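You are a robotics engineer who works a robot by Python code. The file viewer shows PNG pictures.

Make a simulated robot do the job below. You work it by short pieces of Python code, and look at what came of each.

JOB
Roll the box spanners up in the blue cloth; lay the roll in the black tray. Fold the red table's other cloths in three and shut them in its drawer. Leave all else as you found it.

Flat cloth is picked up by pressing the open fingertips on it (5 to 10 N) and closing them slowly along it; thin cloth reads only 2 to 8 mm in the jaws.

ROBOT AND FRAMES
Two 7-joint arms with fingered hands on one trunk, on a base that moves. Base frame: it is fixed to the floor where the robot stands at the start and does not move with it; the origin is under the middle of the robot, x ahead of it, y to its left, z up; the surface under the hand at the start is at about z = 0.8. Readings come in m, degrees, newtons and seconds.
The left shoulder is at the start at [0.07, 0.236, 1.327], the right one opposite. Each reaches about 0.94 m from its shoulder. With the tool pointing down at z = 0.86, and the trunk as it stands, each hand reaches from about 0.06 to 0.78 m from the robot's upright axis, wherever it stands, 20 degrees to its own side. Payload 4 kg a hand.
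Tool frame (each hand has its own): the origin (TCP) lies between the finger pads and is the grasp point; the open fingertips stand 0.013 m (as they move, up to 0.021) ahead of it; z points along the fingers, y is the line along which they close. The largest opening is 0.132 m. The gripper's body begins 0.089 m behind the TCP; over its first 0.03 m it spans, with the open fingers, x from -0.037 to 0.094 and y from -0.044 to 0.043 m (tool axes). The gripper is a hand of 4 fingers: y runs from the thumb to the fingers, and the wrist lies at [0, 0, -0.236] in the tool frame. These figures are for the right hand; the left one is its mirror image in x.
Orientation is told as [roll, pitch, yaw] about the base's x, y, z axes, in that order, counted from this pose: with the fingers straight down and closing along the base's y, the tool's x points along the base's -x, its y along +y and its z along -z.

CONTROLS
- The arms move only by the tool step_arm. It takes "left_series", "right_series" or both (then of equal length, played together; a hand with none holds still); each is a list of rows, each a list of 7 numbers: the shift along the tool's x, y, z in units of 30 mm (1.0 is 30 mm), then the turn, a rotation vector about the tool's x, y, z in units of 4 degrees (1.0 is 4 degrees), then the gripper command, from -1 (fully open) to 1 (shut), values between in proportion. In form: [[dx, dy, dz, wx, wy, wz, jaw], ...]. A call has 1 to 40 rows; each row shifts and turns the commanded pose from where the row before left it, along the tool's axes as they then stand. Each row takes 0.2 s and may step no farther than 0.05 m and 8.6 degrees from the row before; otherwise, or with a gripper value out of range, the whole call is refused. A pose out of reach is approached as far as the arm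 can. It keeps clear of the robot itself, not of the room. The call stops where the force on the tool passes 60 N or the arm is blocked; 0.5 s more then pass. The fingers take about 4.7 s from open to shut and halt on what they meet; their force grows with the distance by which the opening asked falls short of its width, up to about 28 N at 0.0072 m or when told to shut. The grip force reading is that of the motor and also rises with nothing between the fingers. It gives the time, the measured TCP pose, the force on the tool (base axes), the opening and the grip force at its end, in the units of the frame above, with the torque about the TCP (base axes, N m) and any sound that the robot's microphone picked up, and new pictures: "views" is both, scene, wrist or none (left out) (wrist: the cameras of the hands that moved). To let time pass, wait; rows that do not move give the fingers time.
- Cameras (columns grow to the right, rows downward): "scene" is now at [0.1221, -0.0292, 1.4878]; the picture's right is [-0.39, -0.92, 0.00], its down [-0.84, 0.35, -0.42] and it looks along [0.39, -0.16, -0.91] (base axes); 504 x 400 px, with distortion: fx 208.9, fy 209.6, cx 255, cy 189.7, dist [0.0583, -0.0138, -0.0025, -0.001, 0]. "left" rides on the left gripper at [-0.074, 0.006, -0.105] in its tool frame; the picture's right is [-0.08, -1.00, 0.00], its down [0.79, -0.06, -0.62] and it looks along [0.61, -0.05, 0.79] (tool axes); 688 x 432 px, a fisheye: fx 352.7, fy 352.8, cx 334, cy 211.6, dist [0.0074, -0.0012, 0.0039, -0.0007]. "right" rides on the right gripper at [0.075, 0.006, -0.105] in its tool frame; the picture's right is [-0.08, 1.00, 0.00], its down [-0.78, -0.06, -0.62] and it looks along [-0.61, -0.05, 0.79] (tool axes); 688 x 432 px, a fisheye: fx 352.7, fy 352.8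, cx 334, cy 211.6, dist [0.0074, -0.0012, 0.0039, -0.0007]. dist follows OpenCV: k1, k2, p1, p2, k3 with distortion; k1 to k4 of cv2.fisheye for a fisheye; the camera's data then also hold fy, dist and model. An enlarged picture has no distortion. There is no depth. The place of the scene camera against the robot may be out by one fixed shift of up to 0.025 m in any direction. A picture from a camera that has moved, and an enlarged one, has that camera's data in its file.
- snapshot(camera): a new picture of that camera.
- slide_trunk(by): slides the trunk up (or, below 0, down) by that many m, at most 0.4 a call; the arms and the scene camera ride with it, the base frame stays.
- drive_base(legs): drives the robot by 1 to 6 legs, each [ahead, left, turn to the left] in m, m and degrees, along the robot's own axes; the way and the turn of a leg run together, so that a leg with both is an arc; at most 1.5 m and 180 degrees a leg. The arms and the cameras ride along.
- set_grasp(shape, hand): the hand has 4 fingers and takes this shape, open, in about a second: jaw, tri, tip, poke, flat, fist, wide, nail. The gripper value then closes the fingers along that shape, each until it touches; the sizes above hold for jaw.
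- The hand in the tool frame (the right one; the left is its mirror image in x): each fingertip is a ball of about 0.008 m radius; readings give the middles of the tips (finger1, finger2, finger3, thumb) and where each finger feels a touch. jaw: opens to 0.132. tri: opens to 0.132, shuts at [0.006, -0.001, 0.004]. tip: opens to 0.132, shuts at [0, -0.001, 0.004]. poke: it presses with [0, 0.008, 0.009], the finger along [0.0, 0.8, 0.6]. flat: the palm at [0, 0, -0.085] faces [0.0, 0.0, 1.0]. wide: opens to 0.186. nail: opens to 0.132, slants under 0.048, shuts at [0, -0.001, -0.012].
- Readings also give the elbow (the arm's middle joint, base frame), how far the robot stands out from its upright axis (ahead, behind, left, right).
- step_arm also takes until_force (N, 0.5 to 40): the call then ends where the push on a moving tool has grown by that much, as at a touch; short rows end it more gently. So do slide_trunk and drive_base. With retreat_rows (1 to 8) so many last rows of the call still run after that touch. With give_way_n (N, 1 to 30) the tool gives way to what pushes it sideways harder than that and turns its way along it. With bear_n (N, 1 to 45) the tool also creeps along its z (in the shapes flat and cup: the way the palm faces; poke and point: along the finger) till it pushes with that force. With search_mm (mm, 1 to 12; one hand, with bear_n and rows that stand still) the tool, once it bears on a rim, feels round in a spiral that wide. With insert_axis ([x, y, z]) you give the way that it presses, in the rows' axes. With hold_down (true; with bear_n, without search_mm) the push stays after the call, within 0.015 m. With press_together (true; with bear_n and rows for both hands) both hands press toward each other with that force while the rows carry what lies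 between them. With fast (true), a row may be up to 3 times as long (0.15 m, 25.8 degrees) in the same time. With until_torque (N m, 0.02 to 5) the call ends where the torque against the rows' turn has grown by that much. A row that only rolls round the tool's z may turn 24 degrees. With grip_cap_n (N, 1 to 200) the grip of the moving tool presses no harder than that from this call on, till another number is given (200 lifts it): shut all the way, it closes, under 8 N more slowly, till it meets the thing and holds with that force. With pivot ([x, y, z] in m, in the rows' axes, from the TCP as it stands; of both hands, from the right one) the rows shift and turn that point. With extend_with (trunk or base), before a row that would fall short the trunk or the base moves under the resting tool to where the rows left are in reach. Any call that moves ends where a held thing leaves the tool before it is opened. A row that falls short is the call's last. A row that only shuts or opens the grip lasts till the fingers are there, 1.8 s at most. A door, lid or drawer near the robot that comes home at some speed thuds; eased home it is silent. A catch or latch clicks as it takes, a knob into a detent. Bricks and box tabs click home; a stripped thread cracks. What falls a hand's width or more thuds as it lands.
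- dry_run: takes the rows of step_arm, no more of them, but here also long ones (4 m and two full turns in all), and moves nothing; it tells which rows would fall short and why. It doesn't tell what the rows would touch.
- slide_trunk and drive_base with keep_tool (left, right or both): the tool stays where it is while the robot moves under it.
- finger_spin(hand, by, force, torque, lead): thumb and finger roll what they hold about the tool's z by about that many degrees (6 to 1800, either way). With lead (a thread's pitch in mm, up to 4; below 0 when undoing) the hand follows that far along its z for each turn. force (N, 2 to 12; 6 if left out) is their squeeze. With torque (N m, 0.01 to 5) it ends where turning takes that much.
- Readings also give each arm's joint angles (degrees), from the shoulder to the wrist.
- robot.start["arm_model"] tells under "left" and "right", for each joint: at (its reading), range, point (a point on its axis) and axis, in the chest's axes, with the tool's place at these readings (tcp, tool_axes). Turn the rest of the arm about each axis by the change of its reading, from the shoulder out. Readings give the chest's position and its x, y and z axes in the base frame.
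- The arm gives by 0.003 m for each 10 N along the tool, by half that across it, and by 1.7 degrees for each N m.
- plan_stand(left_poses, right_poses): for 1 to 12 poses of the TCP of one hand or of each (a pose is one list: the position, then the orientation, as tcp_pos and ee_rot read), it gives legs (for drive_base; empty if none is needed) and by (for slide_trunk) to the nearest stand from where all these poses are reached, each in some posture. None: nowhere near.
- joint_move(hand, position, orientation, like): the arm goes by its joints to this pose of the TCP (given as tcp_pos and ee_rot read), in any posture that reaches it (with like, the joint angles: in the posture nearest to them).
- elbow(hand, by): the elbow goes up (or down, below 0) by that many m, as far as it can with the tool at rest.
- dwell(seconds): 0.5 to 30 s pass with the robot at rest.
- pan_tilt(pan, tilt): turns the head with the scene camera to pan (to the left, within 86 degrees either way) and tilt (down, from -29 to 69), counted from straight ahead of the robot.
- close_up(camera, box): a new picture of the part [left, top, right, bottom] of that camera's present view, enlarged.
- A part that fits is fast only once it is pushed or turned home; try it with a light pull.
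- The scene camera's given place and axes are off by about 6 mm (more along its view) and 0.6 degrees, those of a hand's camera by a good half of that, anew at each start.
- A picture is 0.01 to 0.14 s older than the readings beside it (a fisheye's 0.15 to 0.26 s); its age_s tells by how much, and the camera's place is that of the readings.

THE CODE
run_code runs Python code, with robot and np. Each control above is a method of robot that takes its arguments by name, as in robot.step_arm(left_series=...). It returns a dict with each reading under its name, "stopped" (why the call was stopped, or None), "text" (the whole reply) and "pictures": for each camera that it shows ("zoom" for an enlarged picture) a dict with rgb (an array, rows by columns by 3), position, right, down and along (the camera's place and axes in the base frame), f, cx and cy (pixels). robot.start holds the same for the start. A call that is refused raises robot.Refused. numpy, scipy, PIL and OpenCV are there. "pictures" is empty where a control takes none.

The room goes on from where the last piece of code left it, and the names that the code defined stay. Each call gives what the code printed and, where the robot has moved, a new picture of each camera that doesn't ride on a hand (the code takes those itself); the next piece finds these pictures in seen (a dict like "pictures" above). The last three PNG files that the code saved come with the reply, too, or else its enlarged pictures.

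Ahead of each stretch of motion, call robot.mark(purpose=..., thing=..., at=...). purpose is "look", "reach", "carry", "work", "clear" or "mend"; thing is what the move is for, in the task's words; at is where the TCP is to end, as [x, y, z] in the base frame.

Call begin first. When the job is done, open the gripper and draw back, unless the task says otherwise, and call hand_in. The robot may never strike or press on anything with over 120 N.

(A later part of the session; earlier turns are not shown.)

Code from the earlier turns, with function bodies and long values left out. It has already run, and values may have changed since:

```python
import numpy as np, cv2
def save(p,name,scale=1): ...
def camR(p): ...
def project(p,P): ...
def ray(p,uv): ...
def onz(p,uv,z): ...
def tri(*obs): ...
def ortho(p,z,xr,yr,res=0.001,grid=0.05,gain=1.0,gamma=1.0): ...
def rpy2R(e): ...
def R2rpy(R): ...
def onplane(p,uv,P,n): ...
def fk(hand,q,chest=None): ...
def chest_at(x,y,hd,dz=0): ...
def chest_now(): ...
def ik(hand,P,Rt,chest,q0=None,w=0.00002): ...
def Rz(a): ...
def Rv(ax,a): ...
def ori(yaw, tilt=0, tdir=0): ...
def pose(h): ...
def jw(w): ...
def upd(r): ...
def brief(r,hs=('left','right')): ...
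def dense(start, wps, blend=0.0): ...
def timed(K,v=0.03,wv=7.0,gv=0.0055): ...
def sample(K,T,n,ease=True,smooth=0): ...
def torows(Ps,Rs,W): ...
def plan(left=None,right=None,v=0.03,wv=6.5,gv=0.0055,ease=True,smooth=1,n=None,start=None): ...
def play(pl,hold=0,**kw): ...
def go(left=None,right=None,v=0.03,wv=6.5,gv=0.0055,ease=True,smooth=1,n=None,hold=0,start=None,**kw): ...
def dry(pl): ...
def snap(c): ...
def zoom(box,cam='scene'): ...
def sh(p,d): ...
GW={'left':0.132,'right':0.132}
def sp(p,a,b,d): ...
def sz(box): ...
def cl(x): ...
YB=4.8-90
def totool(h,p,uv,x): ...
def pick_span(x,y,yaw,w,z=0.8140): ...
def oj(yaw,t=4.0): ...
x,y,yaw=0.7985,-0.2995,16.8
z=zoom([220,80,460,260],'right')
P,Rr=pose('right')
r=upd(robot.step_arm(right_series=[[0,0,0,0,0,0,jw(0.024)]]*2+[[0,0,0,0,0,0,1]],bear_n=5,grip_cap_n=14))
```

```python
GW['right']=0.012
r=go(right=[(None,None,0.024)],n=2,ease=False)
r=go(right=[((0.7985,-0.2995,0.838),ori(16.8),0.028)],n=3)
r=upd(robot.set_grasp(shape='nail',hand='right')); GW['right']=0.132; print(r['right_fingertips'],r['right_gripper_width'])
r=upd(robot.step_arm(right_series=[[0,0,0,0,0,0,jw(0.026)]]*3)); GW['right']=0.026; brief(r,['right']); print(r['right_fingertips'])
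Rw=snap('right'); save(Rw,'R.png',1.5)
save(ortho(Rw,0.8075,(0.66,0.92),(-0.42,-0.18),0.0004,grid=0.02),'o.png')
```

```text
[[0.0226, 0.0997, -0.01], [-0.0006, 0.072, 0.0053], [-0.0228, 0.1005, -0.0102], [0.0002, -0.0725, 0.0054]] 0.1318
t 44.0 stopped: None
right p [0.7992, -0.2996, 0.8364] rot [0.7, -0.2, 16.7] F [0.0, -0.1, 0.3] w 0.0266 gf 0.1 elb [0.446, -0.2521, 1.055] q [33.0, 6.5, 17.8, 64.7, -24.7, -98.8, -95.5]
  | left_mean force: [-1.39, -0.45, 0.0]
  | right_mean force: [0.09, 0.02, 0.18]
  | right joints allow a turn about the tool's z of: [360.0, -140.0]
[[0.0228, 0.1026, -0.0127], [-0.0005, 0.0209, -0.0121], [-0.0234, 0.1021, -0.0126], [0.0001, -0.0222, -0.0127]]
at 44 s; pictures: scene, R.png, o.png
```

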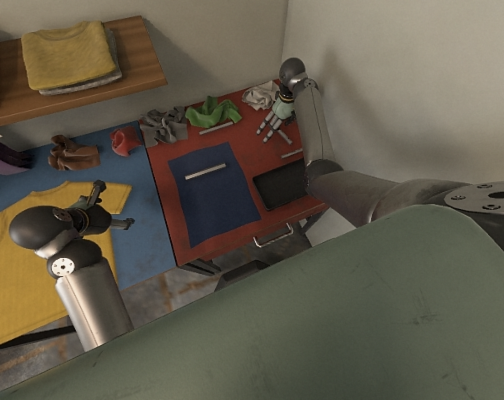

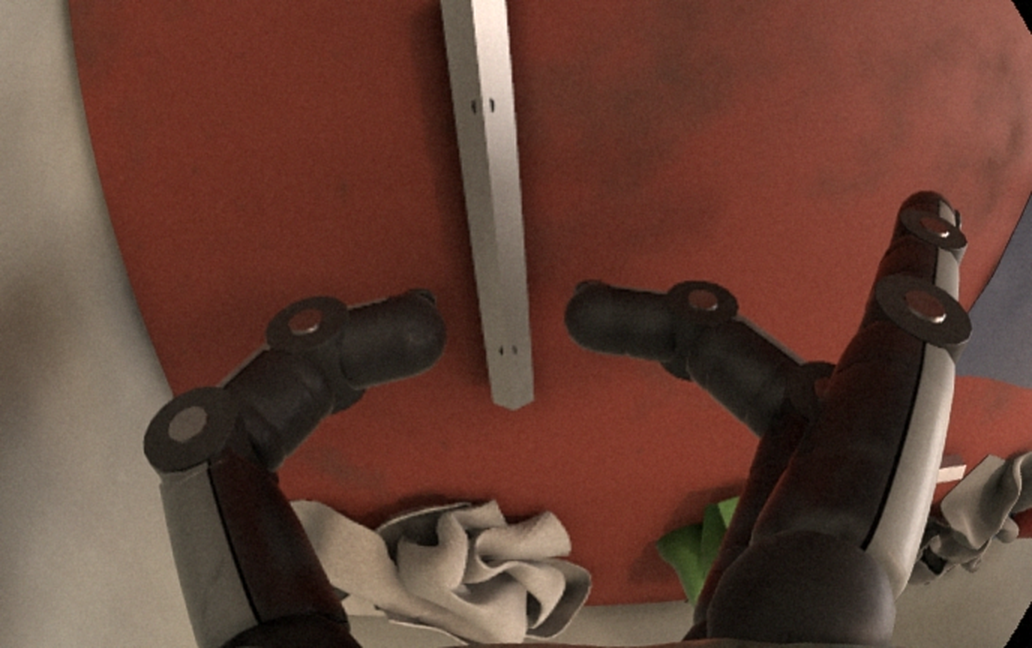

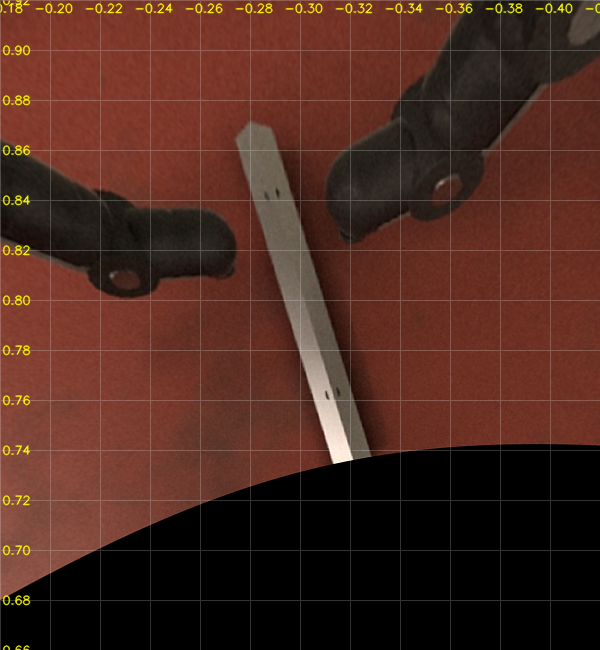

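```python
x,y,yaw=0.7988,-0.3008,16.8
r=go(right=[((x,y,0.805),ori(yaw),0.026)],n=5)
r=go(right=[((x,y,0.792),ori(yaw),0.026)],v=0.003,ease=False,until_force=3); brief(r,['right'])
r=upd(robot.step_arm(right_series=[[0,0,0,0,0,0,1]]*2,bear_n=3,grip_cap_n=7)); GW['right']=0; brief(r,['right']); print(r['right_fingertips'])
P,Rr=pose('right')
robot.mark(purpose='carry',thing='box spanner',at=[0.654,cl(0.654),0.80])
r=go(right=[(P+[0,0,0.024],None,None)],n=3,ease=False); brief(r,['right'])
Rw=snap('right'); save(Rw,'R.png',1.5)
```

```text
t 47.2 stopped: stopped in row 5 (right hand): the force on the tool changed by as much as was asked; the commanded pose now lies on the row's line, as far along as the tool got
right p [0.7994, -0.3007, 0.7952] rot [0.1, 0.0, 16.7] F [0.3, 0.1, 1.8] w 0.0263 gf 0.0 elb [0.4449, -0.262, 1.055] q [32.6, 8.5, 14.4, 57.9, -23.8, -91.5, -94.3]
  | right_touch: [-, [0.0018, 0.0171, -0.0038], -, [-0.0002, -0.0225, -0.0026]]
  | right joints allow a turn about the tool's z of: [360.0, -150.0]
  | stopped in row 5 (right hand): the force on the tool changed by as much as was asked; the commanded pose now lies on the row's line, as far along as the tool got
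t 48.9 stopped: None
right p [0.7985, -0.2996, 0.7953] rot [0.8, 0.0, 16.7] F [-0.7, 1.8, 4.5] w 0.0122 gf 6.8 elb [0.4462, -0.2611, 1.0561] q [32.8, 8.3, 15.2, 57.6, -24.1, -91.7, -94.7]
  | left_mean force: [-1.45, -0.6, -0.05]
  | right_mean force: [-0.48, 1.43, 3.67]
  | right_touch: [[0.0234, 0.0982, -0.0017], [0.0008, 0.0059, -0.0109], [-0.0229, 0.0982, -0.0018], [-0.0004, -0.0105, -0.0096]]
  | right joints allow a turn about the tool's z of: [360.0, -150.0]
[[0.0231, 0.0984, -0.008], [-0.0001, 0.0117, -0.0124], [-0.0228, 0.0976, -0.0072], [-0.0005, -0.018, -0.0127]]
t 50.0 stopped: None
right p [0.7984, -0.3011, 0.8175] rot [0.0, 0.2, 16.6] F [-0.1, 0.2, -0.6] w 0.0104 gf 7.0 elb [0.444, -0.2579, 1.054] q [32.6, 7.6, 15.9, 61.9, -24.9, -95.7, -94.2]
  | right_touch: [-, [0.0008, 0.0063, -0.0099], -, [-0.0001, -0.0089, -0.0106]]
  | right joints allow a turn about the tool's z of: [360.0, -140.0]
at 50 s; pictures: scene, R.png
```

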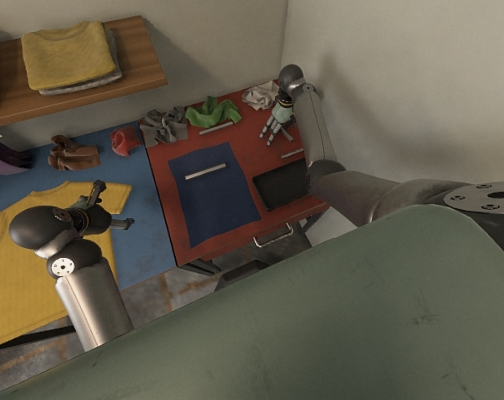

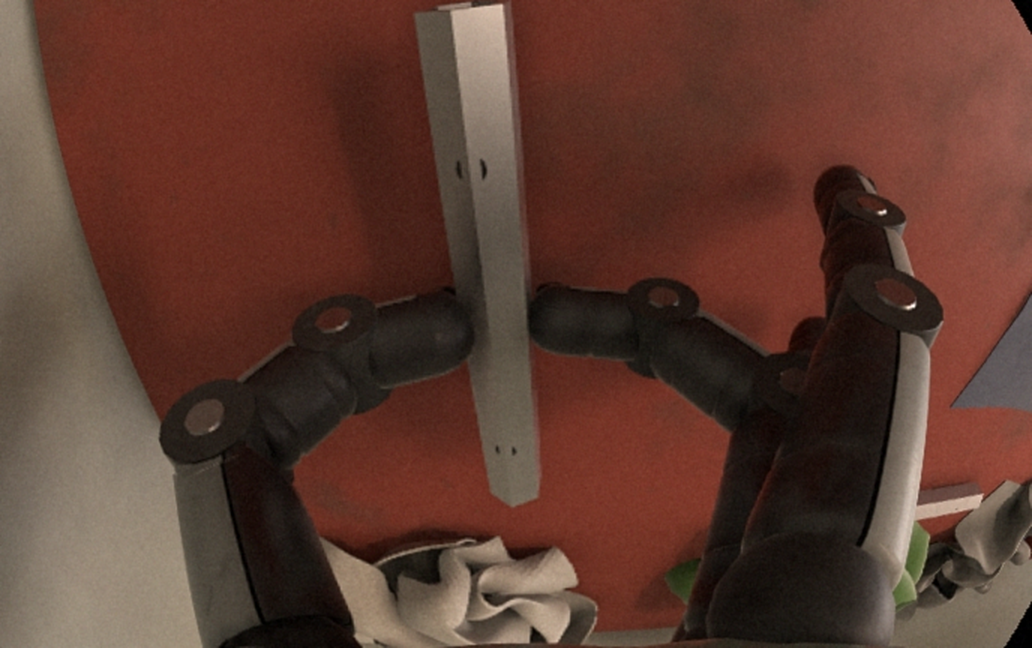

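```python
def ob(t): return ori(YB,t,4.8)
xp=0.657
r=go(right=[((0.785,-0.27,0.838),ori(8),None),((0.72,-0.12,0.845),ori(-42,3,5),None),((xp+0.002,0.015,0.836),ori(-82,6,5),None),((xp,cl(xp),0.810),ob(6),None)],v=0.025,wv=6); brief(r,['right'])
assert not r['stopped']
r=go(right=[((xp,cl(xp),0.792),None,None)],v=0.003,ease=False,until_force=1.5); brief(r,['right'])
Rw=snap('right'); save(Rw,'R.png',1.5)
```

```text
t 55.1 stopped: None
right p [0.6572, 0.0314, 0.81] rot [6.1, 0.1, -85.0] F [-0.1, 0.2, -0.4] w 0.0104 gf 6.7 elb [0.344, -0.1759, 1.001] q [15.5, -2.9, -35.4, 87.6, 24.7, -97.5, 11.0]
  | right_touch: [-, [-0.0002, 0.0061, -0.0102], -, [0.0005, -0.0103, -0.0095]]
  | right joints allow a turn about the tool's z of: [200.0, -150.0]
t 56.6 stopped: stopped in row 5 (right hand): the force on the tool changed by as much as was asked; the commanded pose now lies on the row's line, as far along as the tool got
right p [0.6572, 0.0308, 0.8024] rot [6.2, 0.1, -85.0] F [-0.4, -0.1, 0.2] w 0.0104 gf 7.6 elb [0.341, -0.1749, 1.0] q [15.1, -3.1, -34.9, 86.8, 24.6, -96.2, 10.7]
  | right_touch: [-, [-0.0007, 0.0064, -0.0091], -, [-0.0005, -0.0092, -0.0092]]
  | right joints allow a turn about the tool's z of: [210.0, -160.0]
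  | stopped in row 5 (right hand): the force on the tool changed by as much as was asked; the commanded pose now lies on the row's line, as far along as the tool got
at 57 s; pictures: scene, R.png
```

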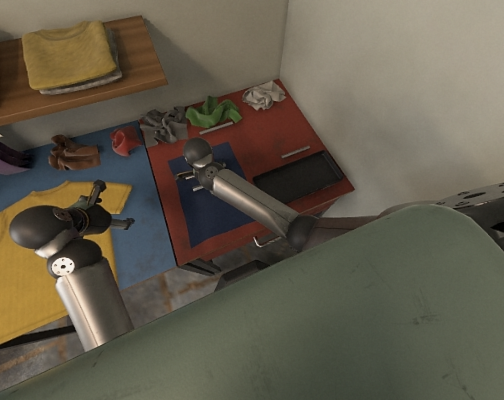

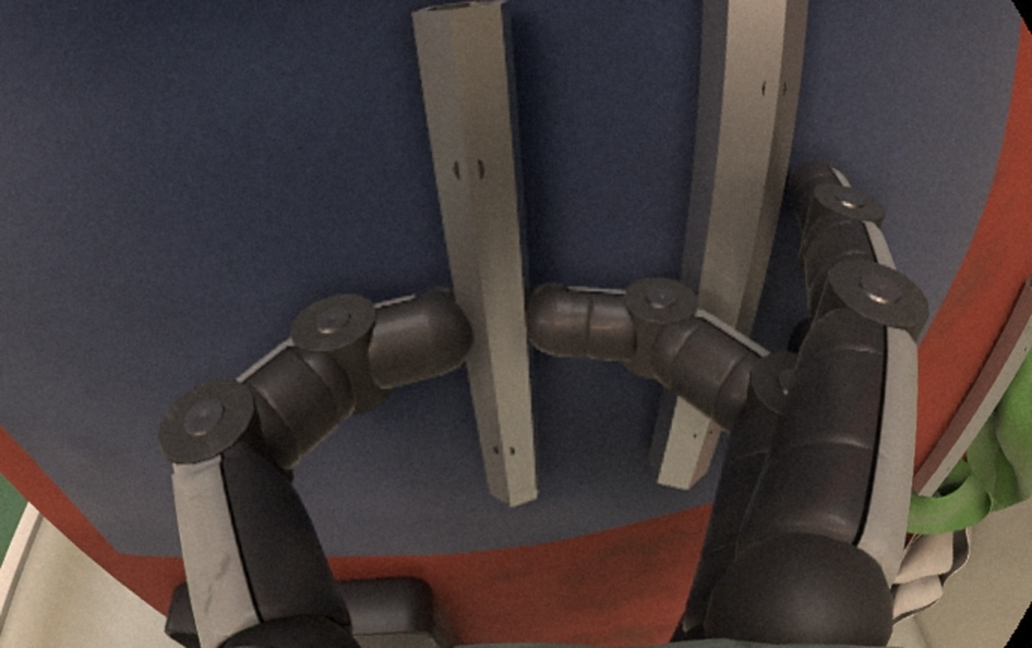

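```python
robot.mark(purpose='clear',thing='box spanner',at=[0.657,0.031,0.83])
P,_=pose('right'); GW['right']=0.012
r=go(right=[(None,None,0.021)],n=2,ease=False,hold=1); 
robot.mark(purpose='reach',thing='box spanner',at=[0.692,-0.319,0.796])
r=go(right=[((P[0],P[1],0.828),None,0.022),((0.668,-0.04,0.848),ob(3),0.024),((0.694,-0.30,0.848),ori(-84.5),0.024),((0.695,-0.319,0.836),ori(-84.5),0.024)]); brief(r,['right'])
Rw=snap('right'); save(Rw,'R.png',1.5); save(ortho(Rw,0.8065,(0.58,0.78),(-0.44,-0.2),0.0004,grid=0.02),'o.png')
Z1=sz([150,125,275,255]); save(ortho(Z1,0.81,(0.42,0.86),(-0.15,0.22),0.0006),'z.png')
```

```text
t 62.2 stopped: None
right p [0.6933, -0.3184, 0.8372] rot [0.1, -0.2, -84.7] F [0.1, 0.0, 0.4] w 0.023 gf 0.0 elb [0.345, -0.263, 1.0001] q [13.6, 7.4, 10.2, 92.2, 15.4, -107.2, -26.6]
  | right joints allow a turn about the tool's z of: [230.0, -200.0]
at 62 s; pictures: scene, R.png, o.png, z.png
```

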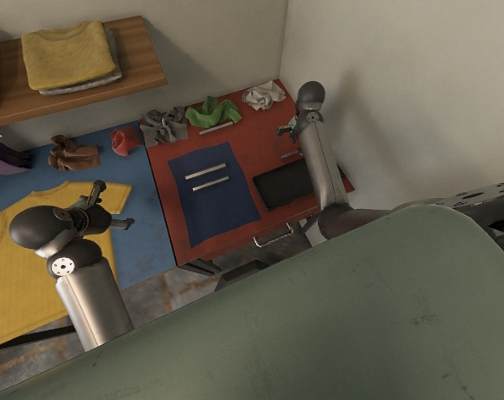

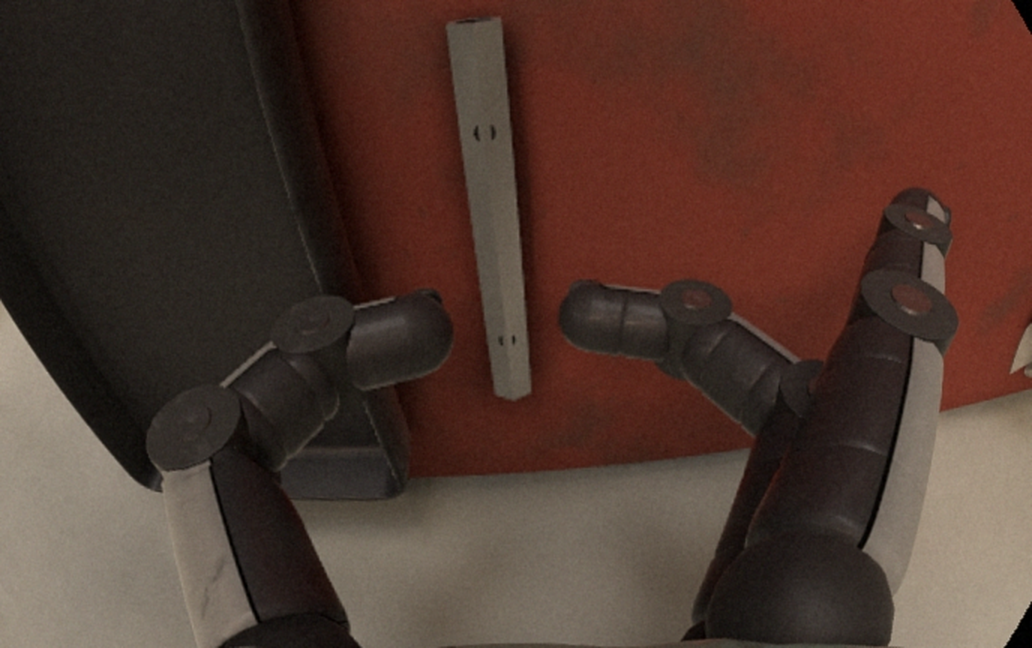

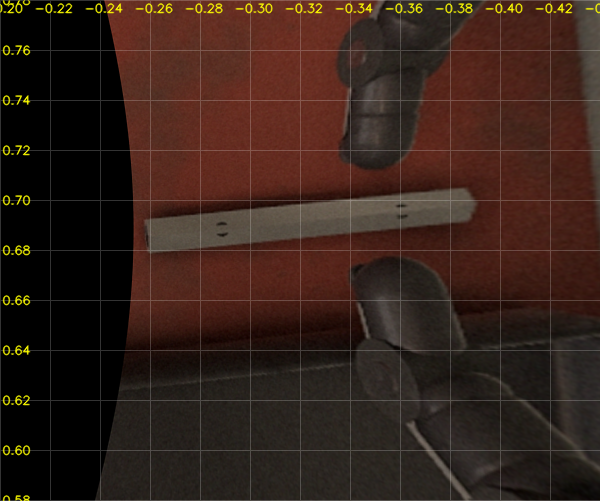

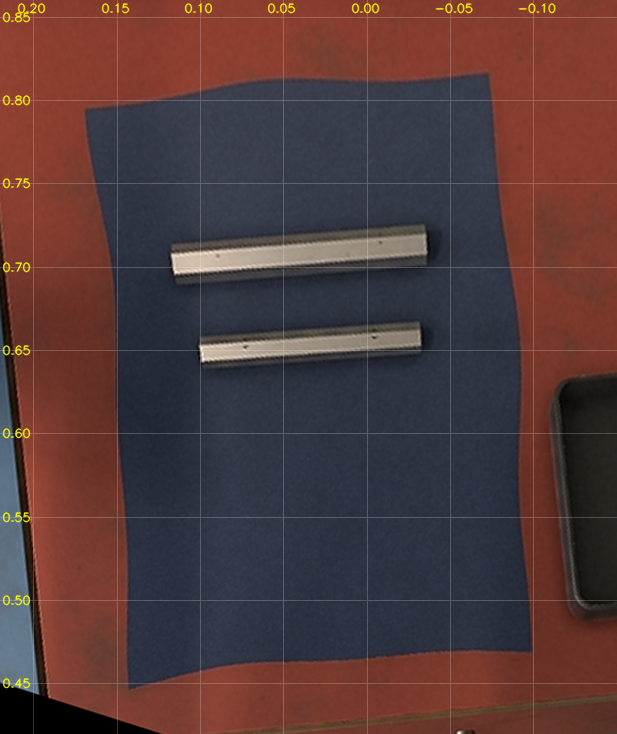

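```python
r=go(right=[((0.6945,-0.3213,0.812),ori(-84.6),0.020)],n=4)
r=go(right=[((0.6965,-0.3211,0.803),None,0.020),((0.6985,-0.321,0.797),None,0.020),((0.6985,-0.321,0.791),None,0.020)],v=0.003,ease=False,until_force=3); brief(r,['right'])
assert r['right_tcp_pos'][2]<0.798
r=upd(robot.step_arm(right_series=[[0,0,0,0,0,0,1]]*2,bear_n=3,grip_cap_n=7)); GW['right']=0; brief(r,['right']); print(r['right_fingertips'])
P,Rr=pose('right')
robot.mark(purpose='carry',thing='box spanner',at=[0.606,cl(0.606),0.803])
r=go(right=[(P+[0.003,0,0.024],None,None)],n=3,ease=False); brief(r,['right'])
Rw=snap('right'); save(Rw,'R.png',1.5)
```

```text
t 65.7 stopped: stopped in row 8 (right hand): the force on the tool changed by as much as was asked; the commanded pose now lies on the row's line, as far along as the tool got
right p [0.6982, -0.3211, 0.7949] rot [0.1, -0.2, -84.7] F [-0.1, -0.2, 1.3] w 0.0202 gf 0.0 elb [0.345, -0.2539, 0.9991] q [13.8, 5.9, 11.8, 85.5, 14.9, -100.3, -27.7]
  | right_touch: [-, -, -, [0.0003, -0.0173, -0.0051]]
  | right joints allow a turn about the tool's z of: [250.0, -210.0]
  | stopped in row 8 (right hand): the force on the tool changed by as much as was asked; the commanded pose now lies on the row's line, as far along as the tool got
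t 67.6 stopped: None
right p [0.7001, -0.3207, 0.797] rot [0.8, -0.1, -84.7] F [2.5, -0.3, 6.2] w 0.009 gf 4.4 elb [0.3451, -0.2518, 0.999] q [13.7, 5.6, 12.3, 86.0, 14.9, -99.9, -28.0]
  | left_mean force: [-1.39, -0.81, -0.12]
  | right_mean force: [2.09, 0.28, 5.56]
  | right_touch: [[0.0229, 0.0951, 0.0009], [0.0002, 0.0057, -0.0085], [-0.023, 0.0931, 0.0007], [0.0007, -0.0077, -0.0089]]
  | right joints allow a turn about the tool's z of: [250.0, -210.0]
[[0.0229, 0.095, -0.0062], [0.0002, 0.0119, -0.0114], [-0.0229, 0.093, -0.0047], [-0.0004, -0.016, -0.0129]]
t 68.7 stopped: None
right p [0.7015, -0.3211, 0.8186] rot [-0.2, -0.1, -84.8] F [-0.1, 0.0, -0.3] w 0.0065 gf 7.0 elb [0.3511, -0.259, 1.0018] q [14.7, 6.8, 11.1, 87.8, 14.8, -104.1, -27.0]
  | right_touch: [-, [-0.0006, 0.0053, -0.0052], -, [-0.0012, -0.0069, -0.0062]]
  | right joints allow a turn about the tool's z of: [240.0, -210.0]
at 69 s; pictures: scene, R.png
```

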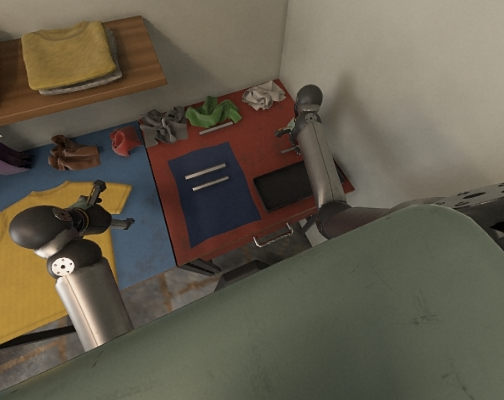

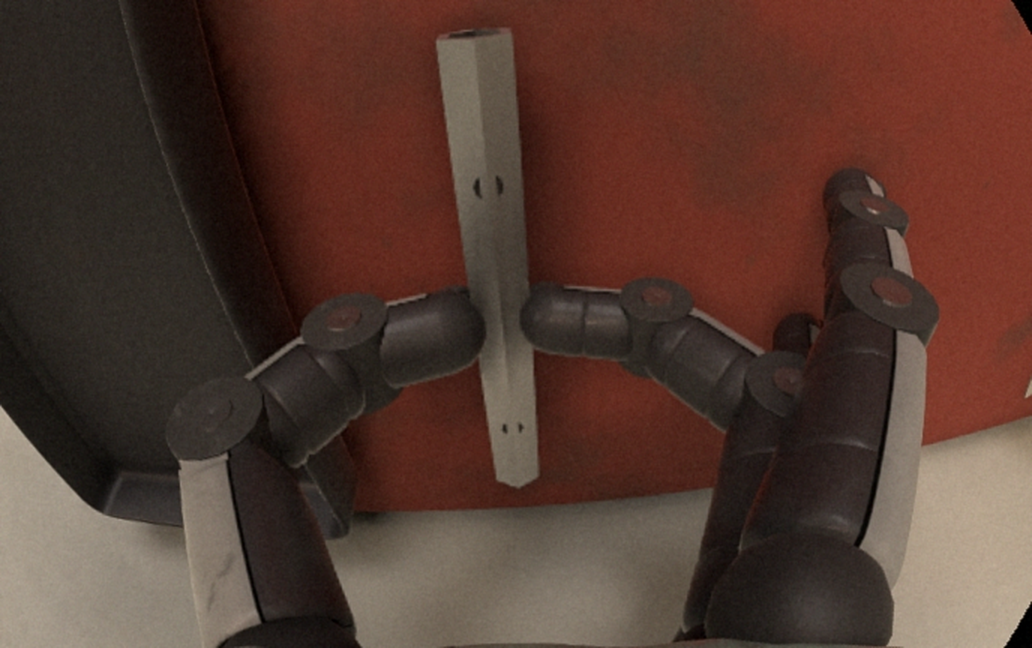

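```python
xp=0.621
r=go(right=[((0.70,-0.29,0.84),ori(-84.7,2,5),None),((0.665,-0.13,0.85),ori(-85,8,5),None),((xp+0.002,0.012,0.835),ob(15),None),((xp,cl(xp)+0.002,0.812),ob(16),None)],v=0.022,wv=5); brief(r,['right'])
assert not r['stopped']
r=go(right=[((xp,cl(xp)+0.002,0.796),None,None)],v=0.003,ease=False,until_force=1.0); brief(r,['right'])
Rw=snap('right'); save(Rw,'R.png',1.5)
```

```text
t 73.3 stopped: None
right p [0.6194, 0.0303, 0.8129] rot [16.0, 0.3, -84.9] F [-0.3, 0.4, -0.2] w 0.0065 gf 7.5 elb [0.3129, -0.234, 0.989] q [9.9, 6.9, -45.9, 100.7, 22.8, -91.3, 23.7]
  | right_touch: [-, [0.0, 0.0047, -0.0049], -, [-0.0011, -0.0071, -0.0066]]
  | right joints allow a turn about the tool's z of: [190.0, -280.0]
t 74.9 stopped: stopped in row 6 (right hand): the force on the tool changed by as much as was asked; the commanded pose now lies on the row's line, as far along as the tool got
right p [0.6206, 0.0307, 0.8024] rot [16.1, 0.3, -84.9] F [-0.5, 0.4, -0.1] w 0.0065 gf 6.5 elb [0.3099, -0.2319, 0.9882] q [9.4, 6.4, -45.4, 99.1, 22.5, -89.5, 23.3]
  | right_touch: [-, [0.0003, 0.0051, -0.0054], -, [-0.0006, -0.0075, -0.0052]]
  | right joints allow a turn about the tool's z of: [200.0, -280.0]
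  | stopped in row 6 (right hand): the force on the tool changed by as much as was asked; the commanded pose now lies on the row's line, as far along as the tool got
at 75 s; pictures: scene, R.png
```

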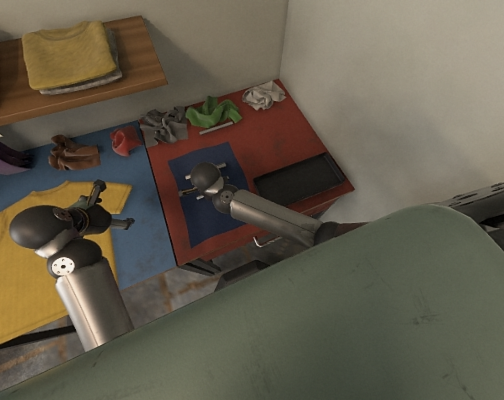

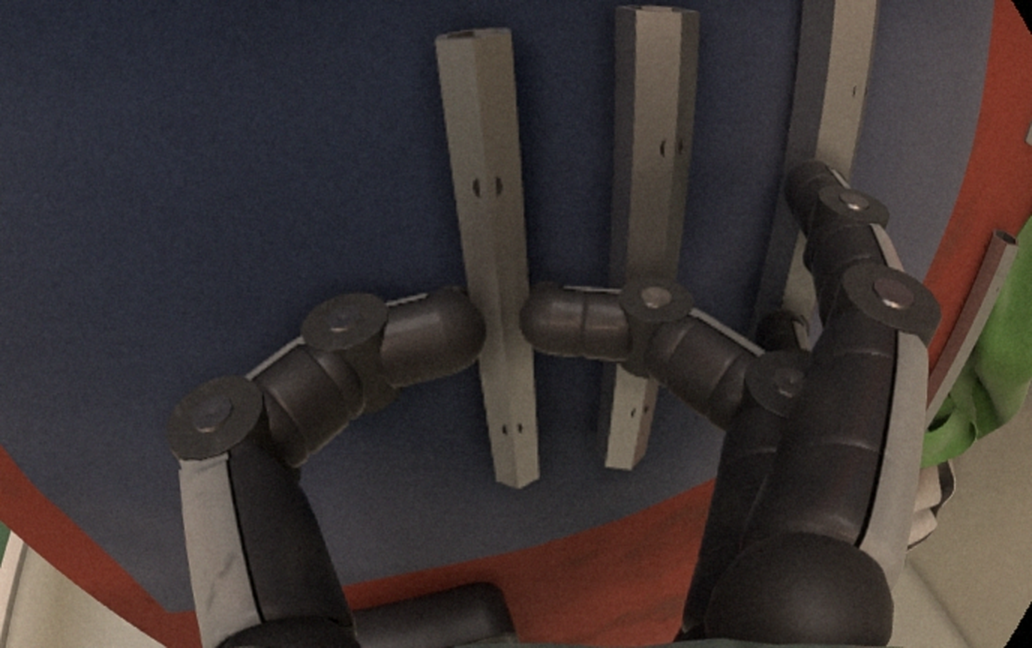

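```python
robot.mark(purpose='clear',thing='box spanner',at=[0.62,0.031,0.83])
P,_=pose('right'); GW['right']=0.008
r=go(right=[(None,None,0.018)],n=2,ease=False,hold=1); 
robot.mark(purpose='reach',thing='box spanner',at=[0.893,-0.049,0.80])
pl=plan(right=[((P[0]-0.002,P[1],0.828),None,0.020),((0.68,-0.01,0.85),ob(17),0.022),((0.80,-0.05,0.855),ori(-84.3,19,5),0.024),((0.878,-0.051,0.85),ori(-84.1,20,5),0.024)])
print(dry(pl))
r=play(pl); brief(r,['right']); print(r['chest position'])
Rw=snap('right'); save(Rw,'R.png',1.5); save(ortho(Rw,0.808,(0.80,1.02),(-0.18,0.06),0.0004,grid=0.02),'o.png')
```

```text
every row is in reach
right fingertips at the last pose, as now bent (base frame): [[0.967, -0.02, 0.897], [0.89, -0.051, 0.867], [0.972, -0.065, 0.897], [0.856, -0.054, 0.856]]
t 79.3 stopped: None
right p [0.8776, -0.051, 0.8504] rot [20.0, -0.3, -84.3] F [-0.6, 0.2, 0.5] w 0.0223 gf 0.2 elb [0.45, -0.161, 1.0631] q [35.3, -5.6, -12.5, 61.1, 9.4, -77.0, 3.8]
  | right joints allow a turn about the tool's z of: [80.0, -330.0]
[0.143, 0.0069, 1.327]
at 79 s; pictures: scene, R.png, o.png
```

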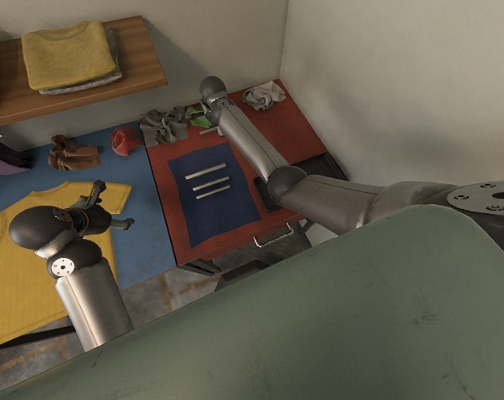

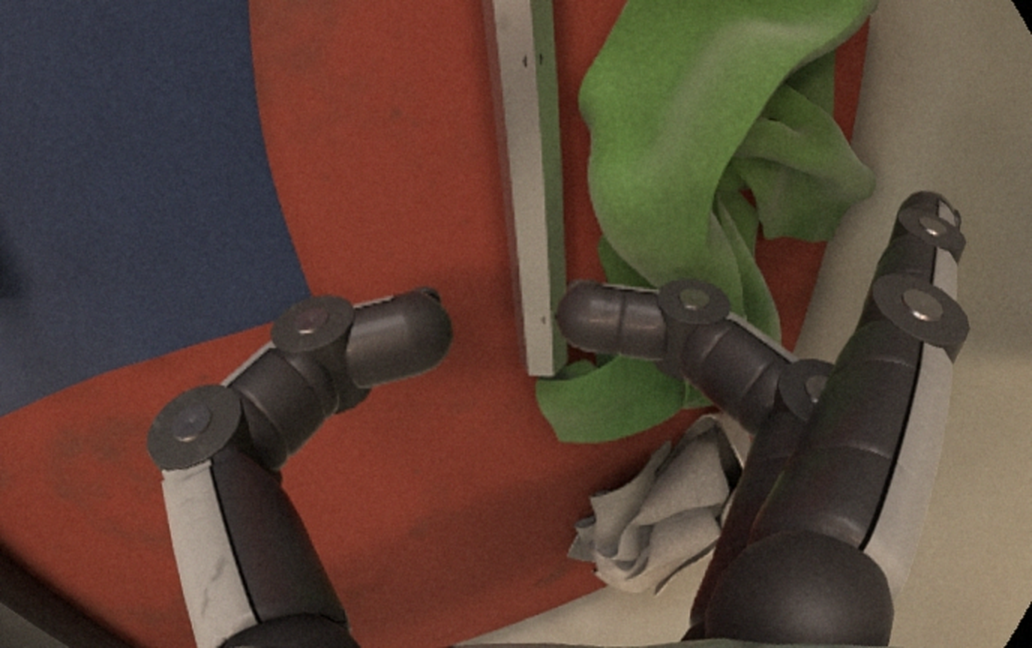

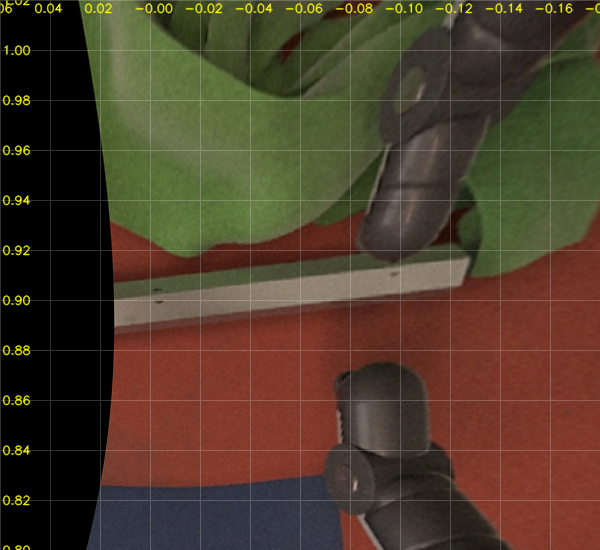

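```python
Ro=ori(-84.0,14,6)
pl=plan(right=[((0.902,-0.0475,0.828),ori(-84,15,6),0.023),((0.9045,-0.047,0.812),Ro,0.023)])
print(dry(plan(right=[((0.9045,-0.047,0.798),Ro,0.023)])))
r=play(pl); brief(r,['right'])
r=go(right=[((0.9035,-0.047,0.793),Ro,0.023)],v=0.003,ease=False,until_force=3); brief(r,['right'])
Rw=snap('right'); save(Rw,'R.png',1.5)
```

```text
every row is in reach
right fingertips at the last pose, as now bent (base frame): [[0.999, -0.015, 0.835], [0.921, -0.047, 0.812], [1.003, -0.061, 0.835], [0.881, -0.051, 0.804]]
t 81.2 stopped: None
right p [0.9051, -0.0484, 0.8126] rot [14.3, -0.1, -83.9] F [-0.4, 0.1, 0.7] w 0.0223 gf 0.0 elb [0.5049, -0.1439, 1.1278] q [49.5, -8.1, -7.5, 31.6, 5.6, -67.2, 4.7]
  | right joints allow a turn about the tool's z of: [200.0, -220.0]
t 82.8 stopped: stopped in row 6 (right hand): the force on the tool changed by as much as was asked; the commanded pose now lies on the row's line, as far along as the tool got
right p [0.9049, -0.048, 0.8022] rot [14.2, -0.2, -83.9] F [-0.1, 0.2, 1.1] w 0.0223 gf 0.1 elb [0.51, -0.1419, 1.135] q [51.0, -8.3, -7.2, 27.1, 5.2, -64.3, 5.1]
  | right_touch: [-, -, -, [-0.0005, -0.0444, -0.0081]]
  | right joints allow a turn about the tool's z of: [190.0, -210.0]
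  | stopped in row 6 (right hand): the force on the tool changed by as much as was asked; the commanded pose now lies on the row's line, as far along as the tool got
at 83 s; pictures: scene, R.png
```

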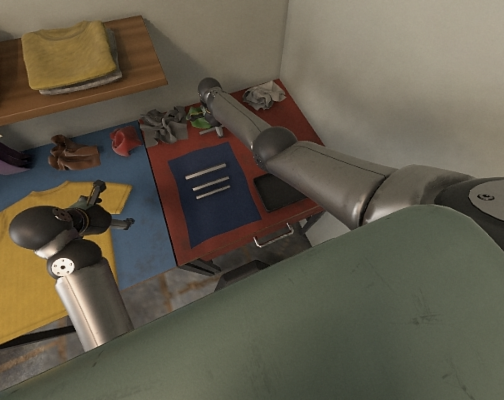

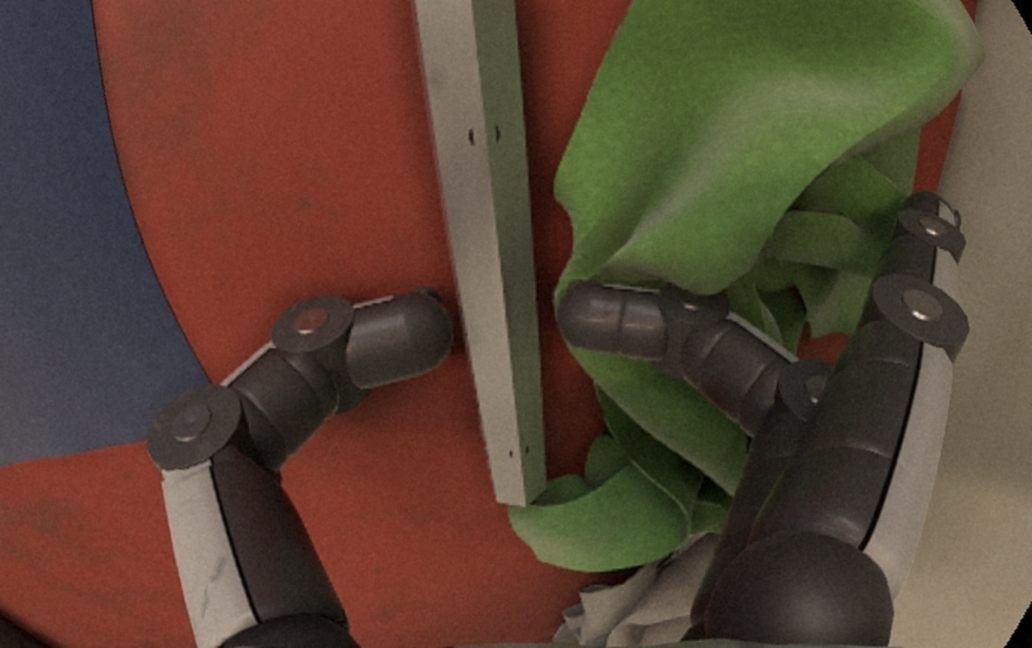

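```python
pl=plan(right=[((0.892,-0.0485,0.8005),ori(-84,9.5,6),0.021),((0.874,-0.0505,0.7985),ori(-84,4,6),0.021)],v=0.005,wv=2)
print(dry(pl)); r=play(pl); brief(r,['right'])
Rw=snap('right'); save(Rw,'R.png',1.5)
```

```text
every row is in reach
right fingertips at the last pose, as now bent (base frame): [[0.972, -0.017, 0.817], [0.891, -0.048, 0.81], [0.977, -0.063, 0.817], [0.85, -0.053, 0.809]]
t 85.0 stopped: None
right p [0.8726, -0.0498, 0.7986] rot [3.7, 0.1, -84.0] F [0.6, 0.0, 1.1] w 0.0212 gf 0.0 elb [0.537, -0.1391, 1.1827] q [60.1, -8.6, -5.7, 10.6, -0.6, -67.2, 10.0]
  | right_touch: [-, [-0.0011, 0.0125, -0.0084], -, -]
  | right joints allow a turn about the tool's z of: [0.0, 0.0]
at 85 s; pictures: scene, R.png
```

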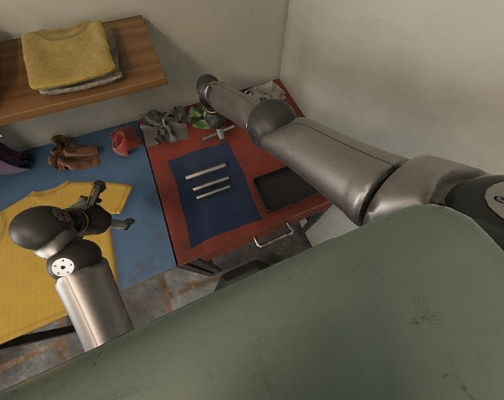

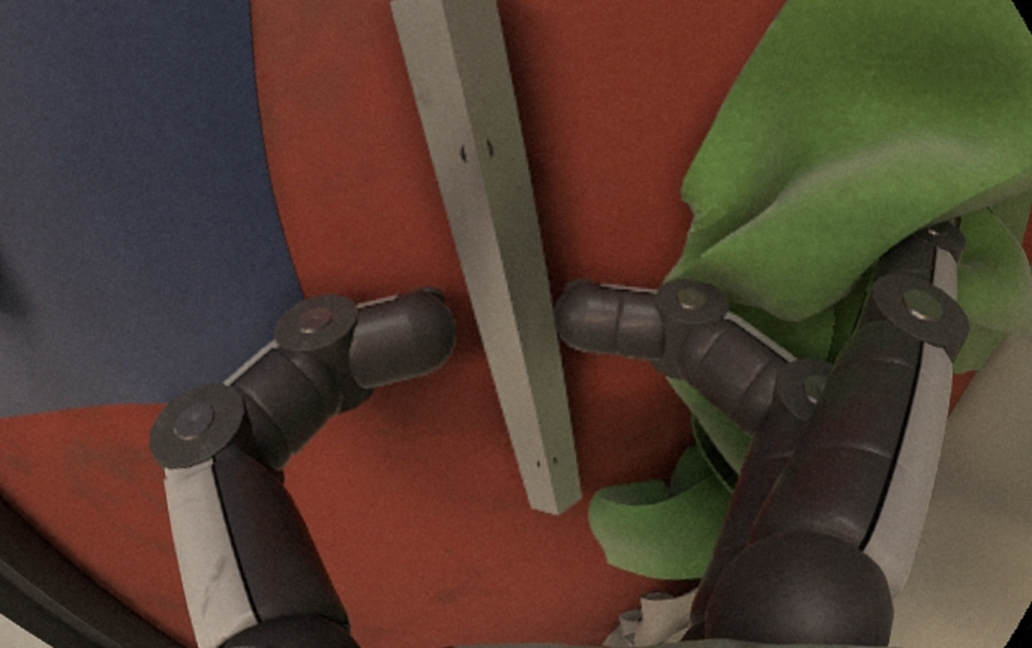

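```python
a=onz(Rw,np.array((477,152))/1.5,0.816); b=onz(Rw,np.array((547,462))/1.5,0.816); c=(a+b)/2; P,Rr=pose('right'); print(c,Rr.T@(c-P),np.degrees(np.arctan2(*(b-a)[[1,0]])))
r=go(right=[((0.868,c[1],0.7925),ori(-81,2.5,6),0.021)],v=0.002,ease=False,until_force=3); brief(r,['right'])
r=upd(robot.step_arm(right_series=[[0,0,0,0,0,0,1]]*2,bear_n=3,grip_cap_n=8)); GW['right']=0; brief(r,['right']); print(r['right_fingertips'])
P,Rr=pose('right')
robot.mark(purpose='carry',thing='box spanner',at=[0.76,cl(0.76),0.803])
r=go(right=[(P+[0,0,0.012],ori(-82,5,6),None),(P+[-0.005,0,0.03],ori(-84,10,6),None)],n=4,ease=False); brief(r,['right'])
Rw=snap('right'); save(Rw,'R.png',1.5)
```

```text
[ 0.8758 -0.0519  0.816 ] [-0.0024  0.0041 -0.0172] -77.66713146538382
t 86.5 stopped: stopped in row 4 (right hand): the force on the tool changed by as much as was asked; the commanded pose now lies on the row's line, as far along as the tool got
right p [0.8701, -0.0514, 0.7971] rot [3.3, 0.4, -82.7] F [0.0, 0.2, 1.3] w 0.0209 gf 0.1 elb [0.534, -0.1391, 1.1771] q [58.9, -8.8, -4.2, 12.5, 2.4, -68.2, 5.3]
  | right_touch: [-, -, -, [-0.0006, -0.021, -0.0031]]
  | right joints allow a turn about the tool's z of: [170.0, -190.0]
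  | stopped in row 4 (right hand): the force on the tool changed by as much as was asked; the commanded pose now lies on the row's line, as far along as the tool got
t 88.5 stopped: None
right p [0.8744, -0.0503, 0.7986] rot [4.5, 0.5, -82.8] F [0.6, -0.4, 6.6] w 0.0133 gf 7.3 elb [0.532, -0.1391, 1.1749] q [58.4, -8.8, -4.3, 13.4, 2.6, -67.6, 5.2]
  | left_mean force: [-1.49, -0.56, -0.48]
  | right_mean force: [0.8, -0.37, 5.91]
  | right_touch: [-, [0.0009, 0.0083, -0.0094], -, [-0.0005, -0.0103, -0.0101]]
  | right joints allow a turn about the tool's z of: [170.0, -190.0]
[[0.0228, 0.0874, -0.0015], [0.0004, 0.0138, -0.0109], [-0.0238, 0.0888, -0.0016], [0.0002, -0.0163, -0.012]]
t 90.4 stopped: None
right p [0.8645, -0.0508, 0.8272] rot [8.7, -0.3, -83.9] F [-0.2, 0.3, -0.5] w 0.0126 gf 7.6 elb [0.4811, -0.148, 1.0972] q [42.8, -7.7, -9.2, 46.3, 8.2, -80.9, 2.9]
  | right_touch: [-, [-0.0001, 0.0084, -0.0093], -, [0.0007, -0.0098, -0.0099]]
  | right joints allow a turn about the tool's z of: [230.0, -250.0]
at 90 s; pictures: scene, R.png
```

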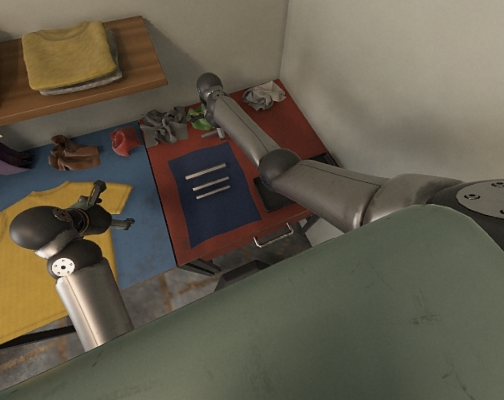

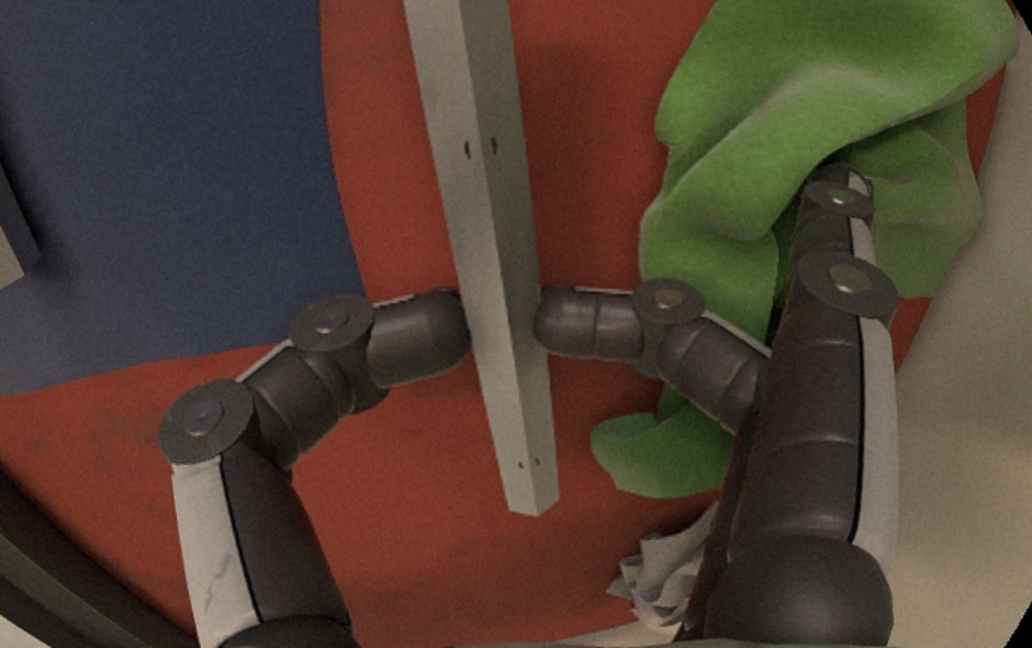

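```python
def totoolz(h,p,uv,z):
    P,Rr=pose(h); o,d=ray(p,uv); o=Rr.T@(o-P); d=Rr.T@d; return o+d*(z-o[2])/d[2]
a=totoolz('right',Rw,np.array((481,147))/1.5,-0.016); b=totoolz('right',Rw,np.array((529,463))/1.5,-0.016); sk=np.degrees(np.arctan2((b-a)[1],-(b-a)[0])); print(a,b,sk)
xp=0.584; yw=YB-sk
r=go(right=[((0.862,-0.05,0.86),ori(-84,22,6),None),((0.76,-0.03,0.865),ori(yw,18,5),None),((0.60,0.024,0.84),ori(yw,16,5),None),((xp,cl(xp)+0.004,0.812),ori(yw,15,5),None)],v=0.025,wv=5); brief(r,['right'])
assert not r['stopped']
r=go(right=[((xp,cl(xp)+0.004,0.796),None,None)],v=0.003,ease=False,until_force=1.2); brief(r,['right'])
Rw=snap('right'); save(Rw,'R.png',1.5)
```

```text
[ 0.0427 -0.0002 -0.016 ] [-0.0483  0.0039 -0.016 ] 2.600482449313069
t 94.9 stopped: None
right p [0.5843, 0.0284, 0.8105] rot [15.1, 0.8, -87.7] F [-0.3, 0.2, -0.5] w 0.0119 gf 8.1 elb [0.3048, -0.2538, 0.9891] q [8.6, 10.3, -51.0, 104.9, 25.3, -93.0, 29.4]
  | right_touch: [-, [-0.0015, 0.0076, -0.0059], -, [0.0017, -0.0099, -0.0059]]
  | right joints allow a turn about the tool's z of: [180.0, -270.0]
t 96.3 stopped: stopped in row 4 (right hand): the force on the tool changed by as much as was asked; the commanded pose now lies on the row's line, as far along as the tool got
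right p [0.5844, 0.0291, 0.804] rot [15.3, 0.7, -87.7] F [-0.5, 0.4, 0.4] w 0.0119 gf 7.5 elb [0.303, -0.253, 0.9881] q [8.3, 10.1, -50.9, 104.0, 25.3, -91.8, 29.3]
  | right_touch: [-, [0.0002, 0.0072, -0.0063], [-0.0222, 0.077, 0.0109], [0.0025, -0.0095, -0.0061]]
  | right joints allow a turn about the tool's z of: [180.0, -280.0]
  | stopped in row 4 (right hand): the force on the tool changed by as much as was asked; the commanded pose now lies on the row's line, as far along as the tool got
at 96 s; pictures: scene, R.png
```

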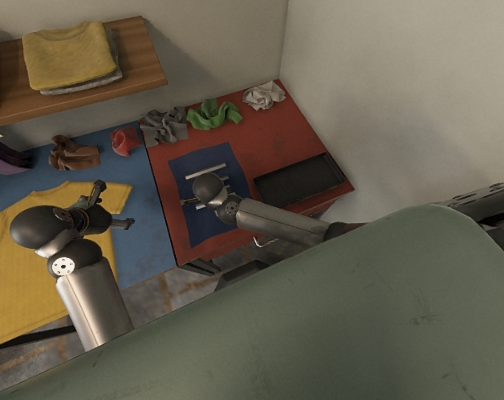

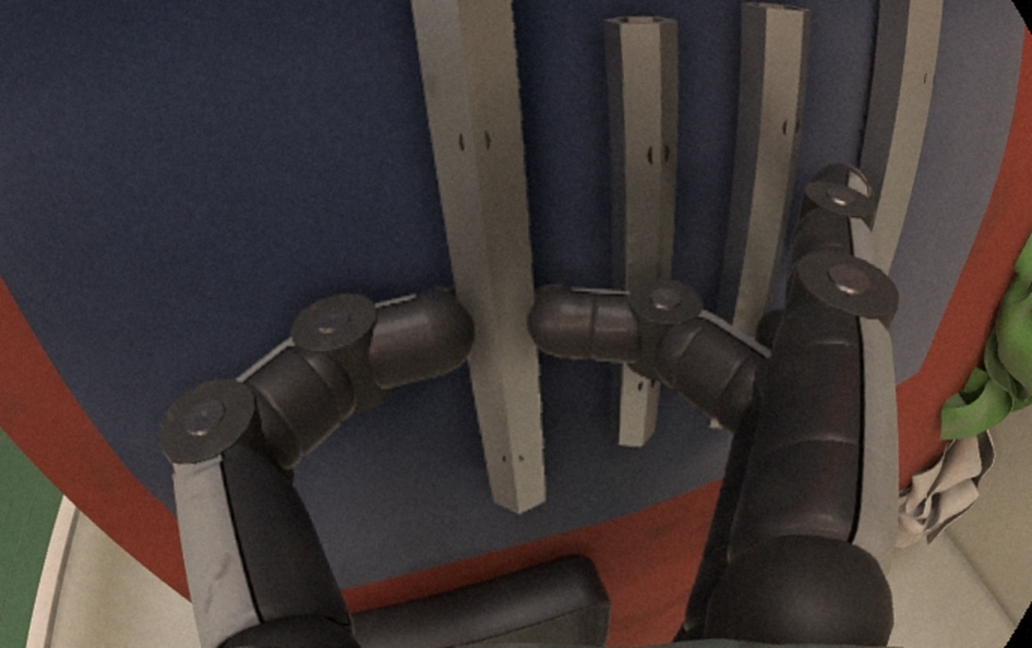

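```python
robot.mark(purpose='clear',thing='box spanner',at=[0.60,0.031,0.845])
P,_=pose('right'); GW['right']=0.012
r=go(right=[(None,None,0.023)],n=2,ease=False,hold=1)
r=go(right=[((P[0]-0.002,P[1],0.828),None,0.026),((0.625,cl(0.625),0.858),ob(14),0.045)])
r=upd(robot.set_grasp(shape='jaw',hand='right')); GW['right']=0.132; brief(r,['right'])
Rw=snap('right'); save(Rw,'R.png',1.5); save(ortho(Rw,0.81,(0.50,0.80),(-0.12,0.16),0.0004,grid=0.02),'o.png')
```

```text
t 101.0 stopped: None
right p [0.6246, 0.0288, 0.8577] rot [14.1, -0.2, -85.2] F [-0.5, 0.2, 0.3] w 0.131 gf 0.0 elb [0.334, -0.23, 0.995] q [13.6, 6.4, -45.2, 104.3, 22.5, -100.3, 23.6]
at 101 s; pictures: scene, R.png, o.png
```

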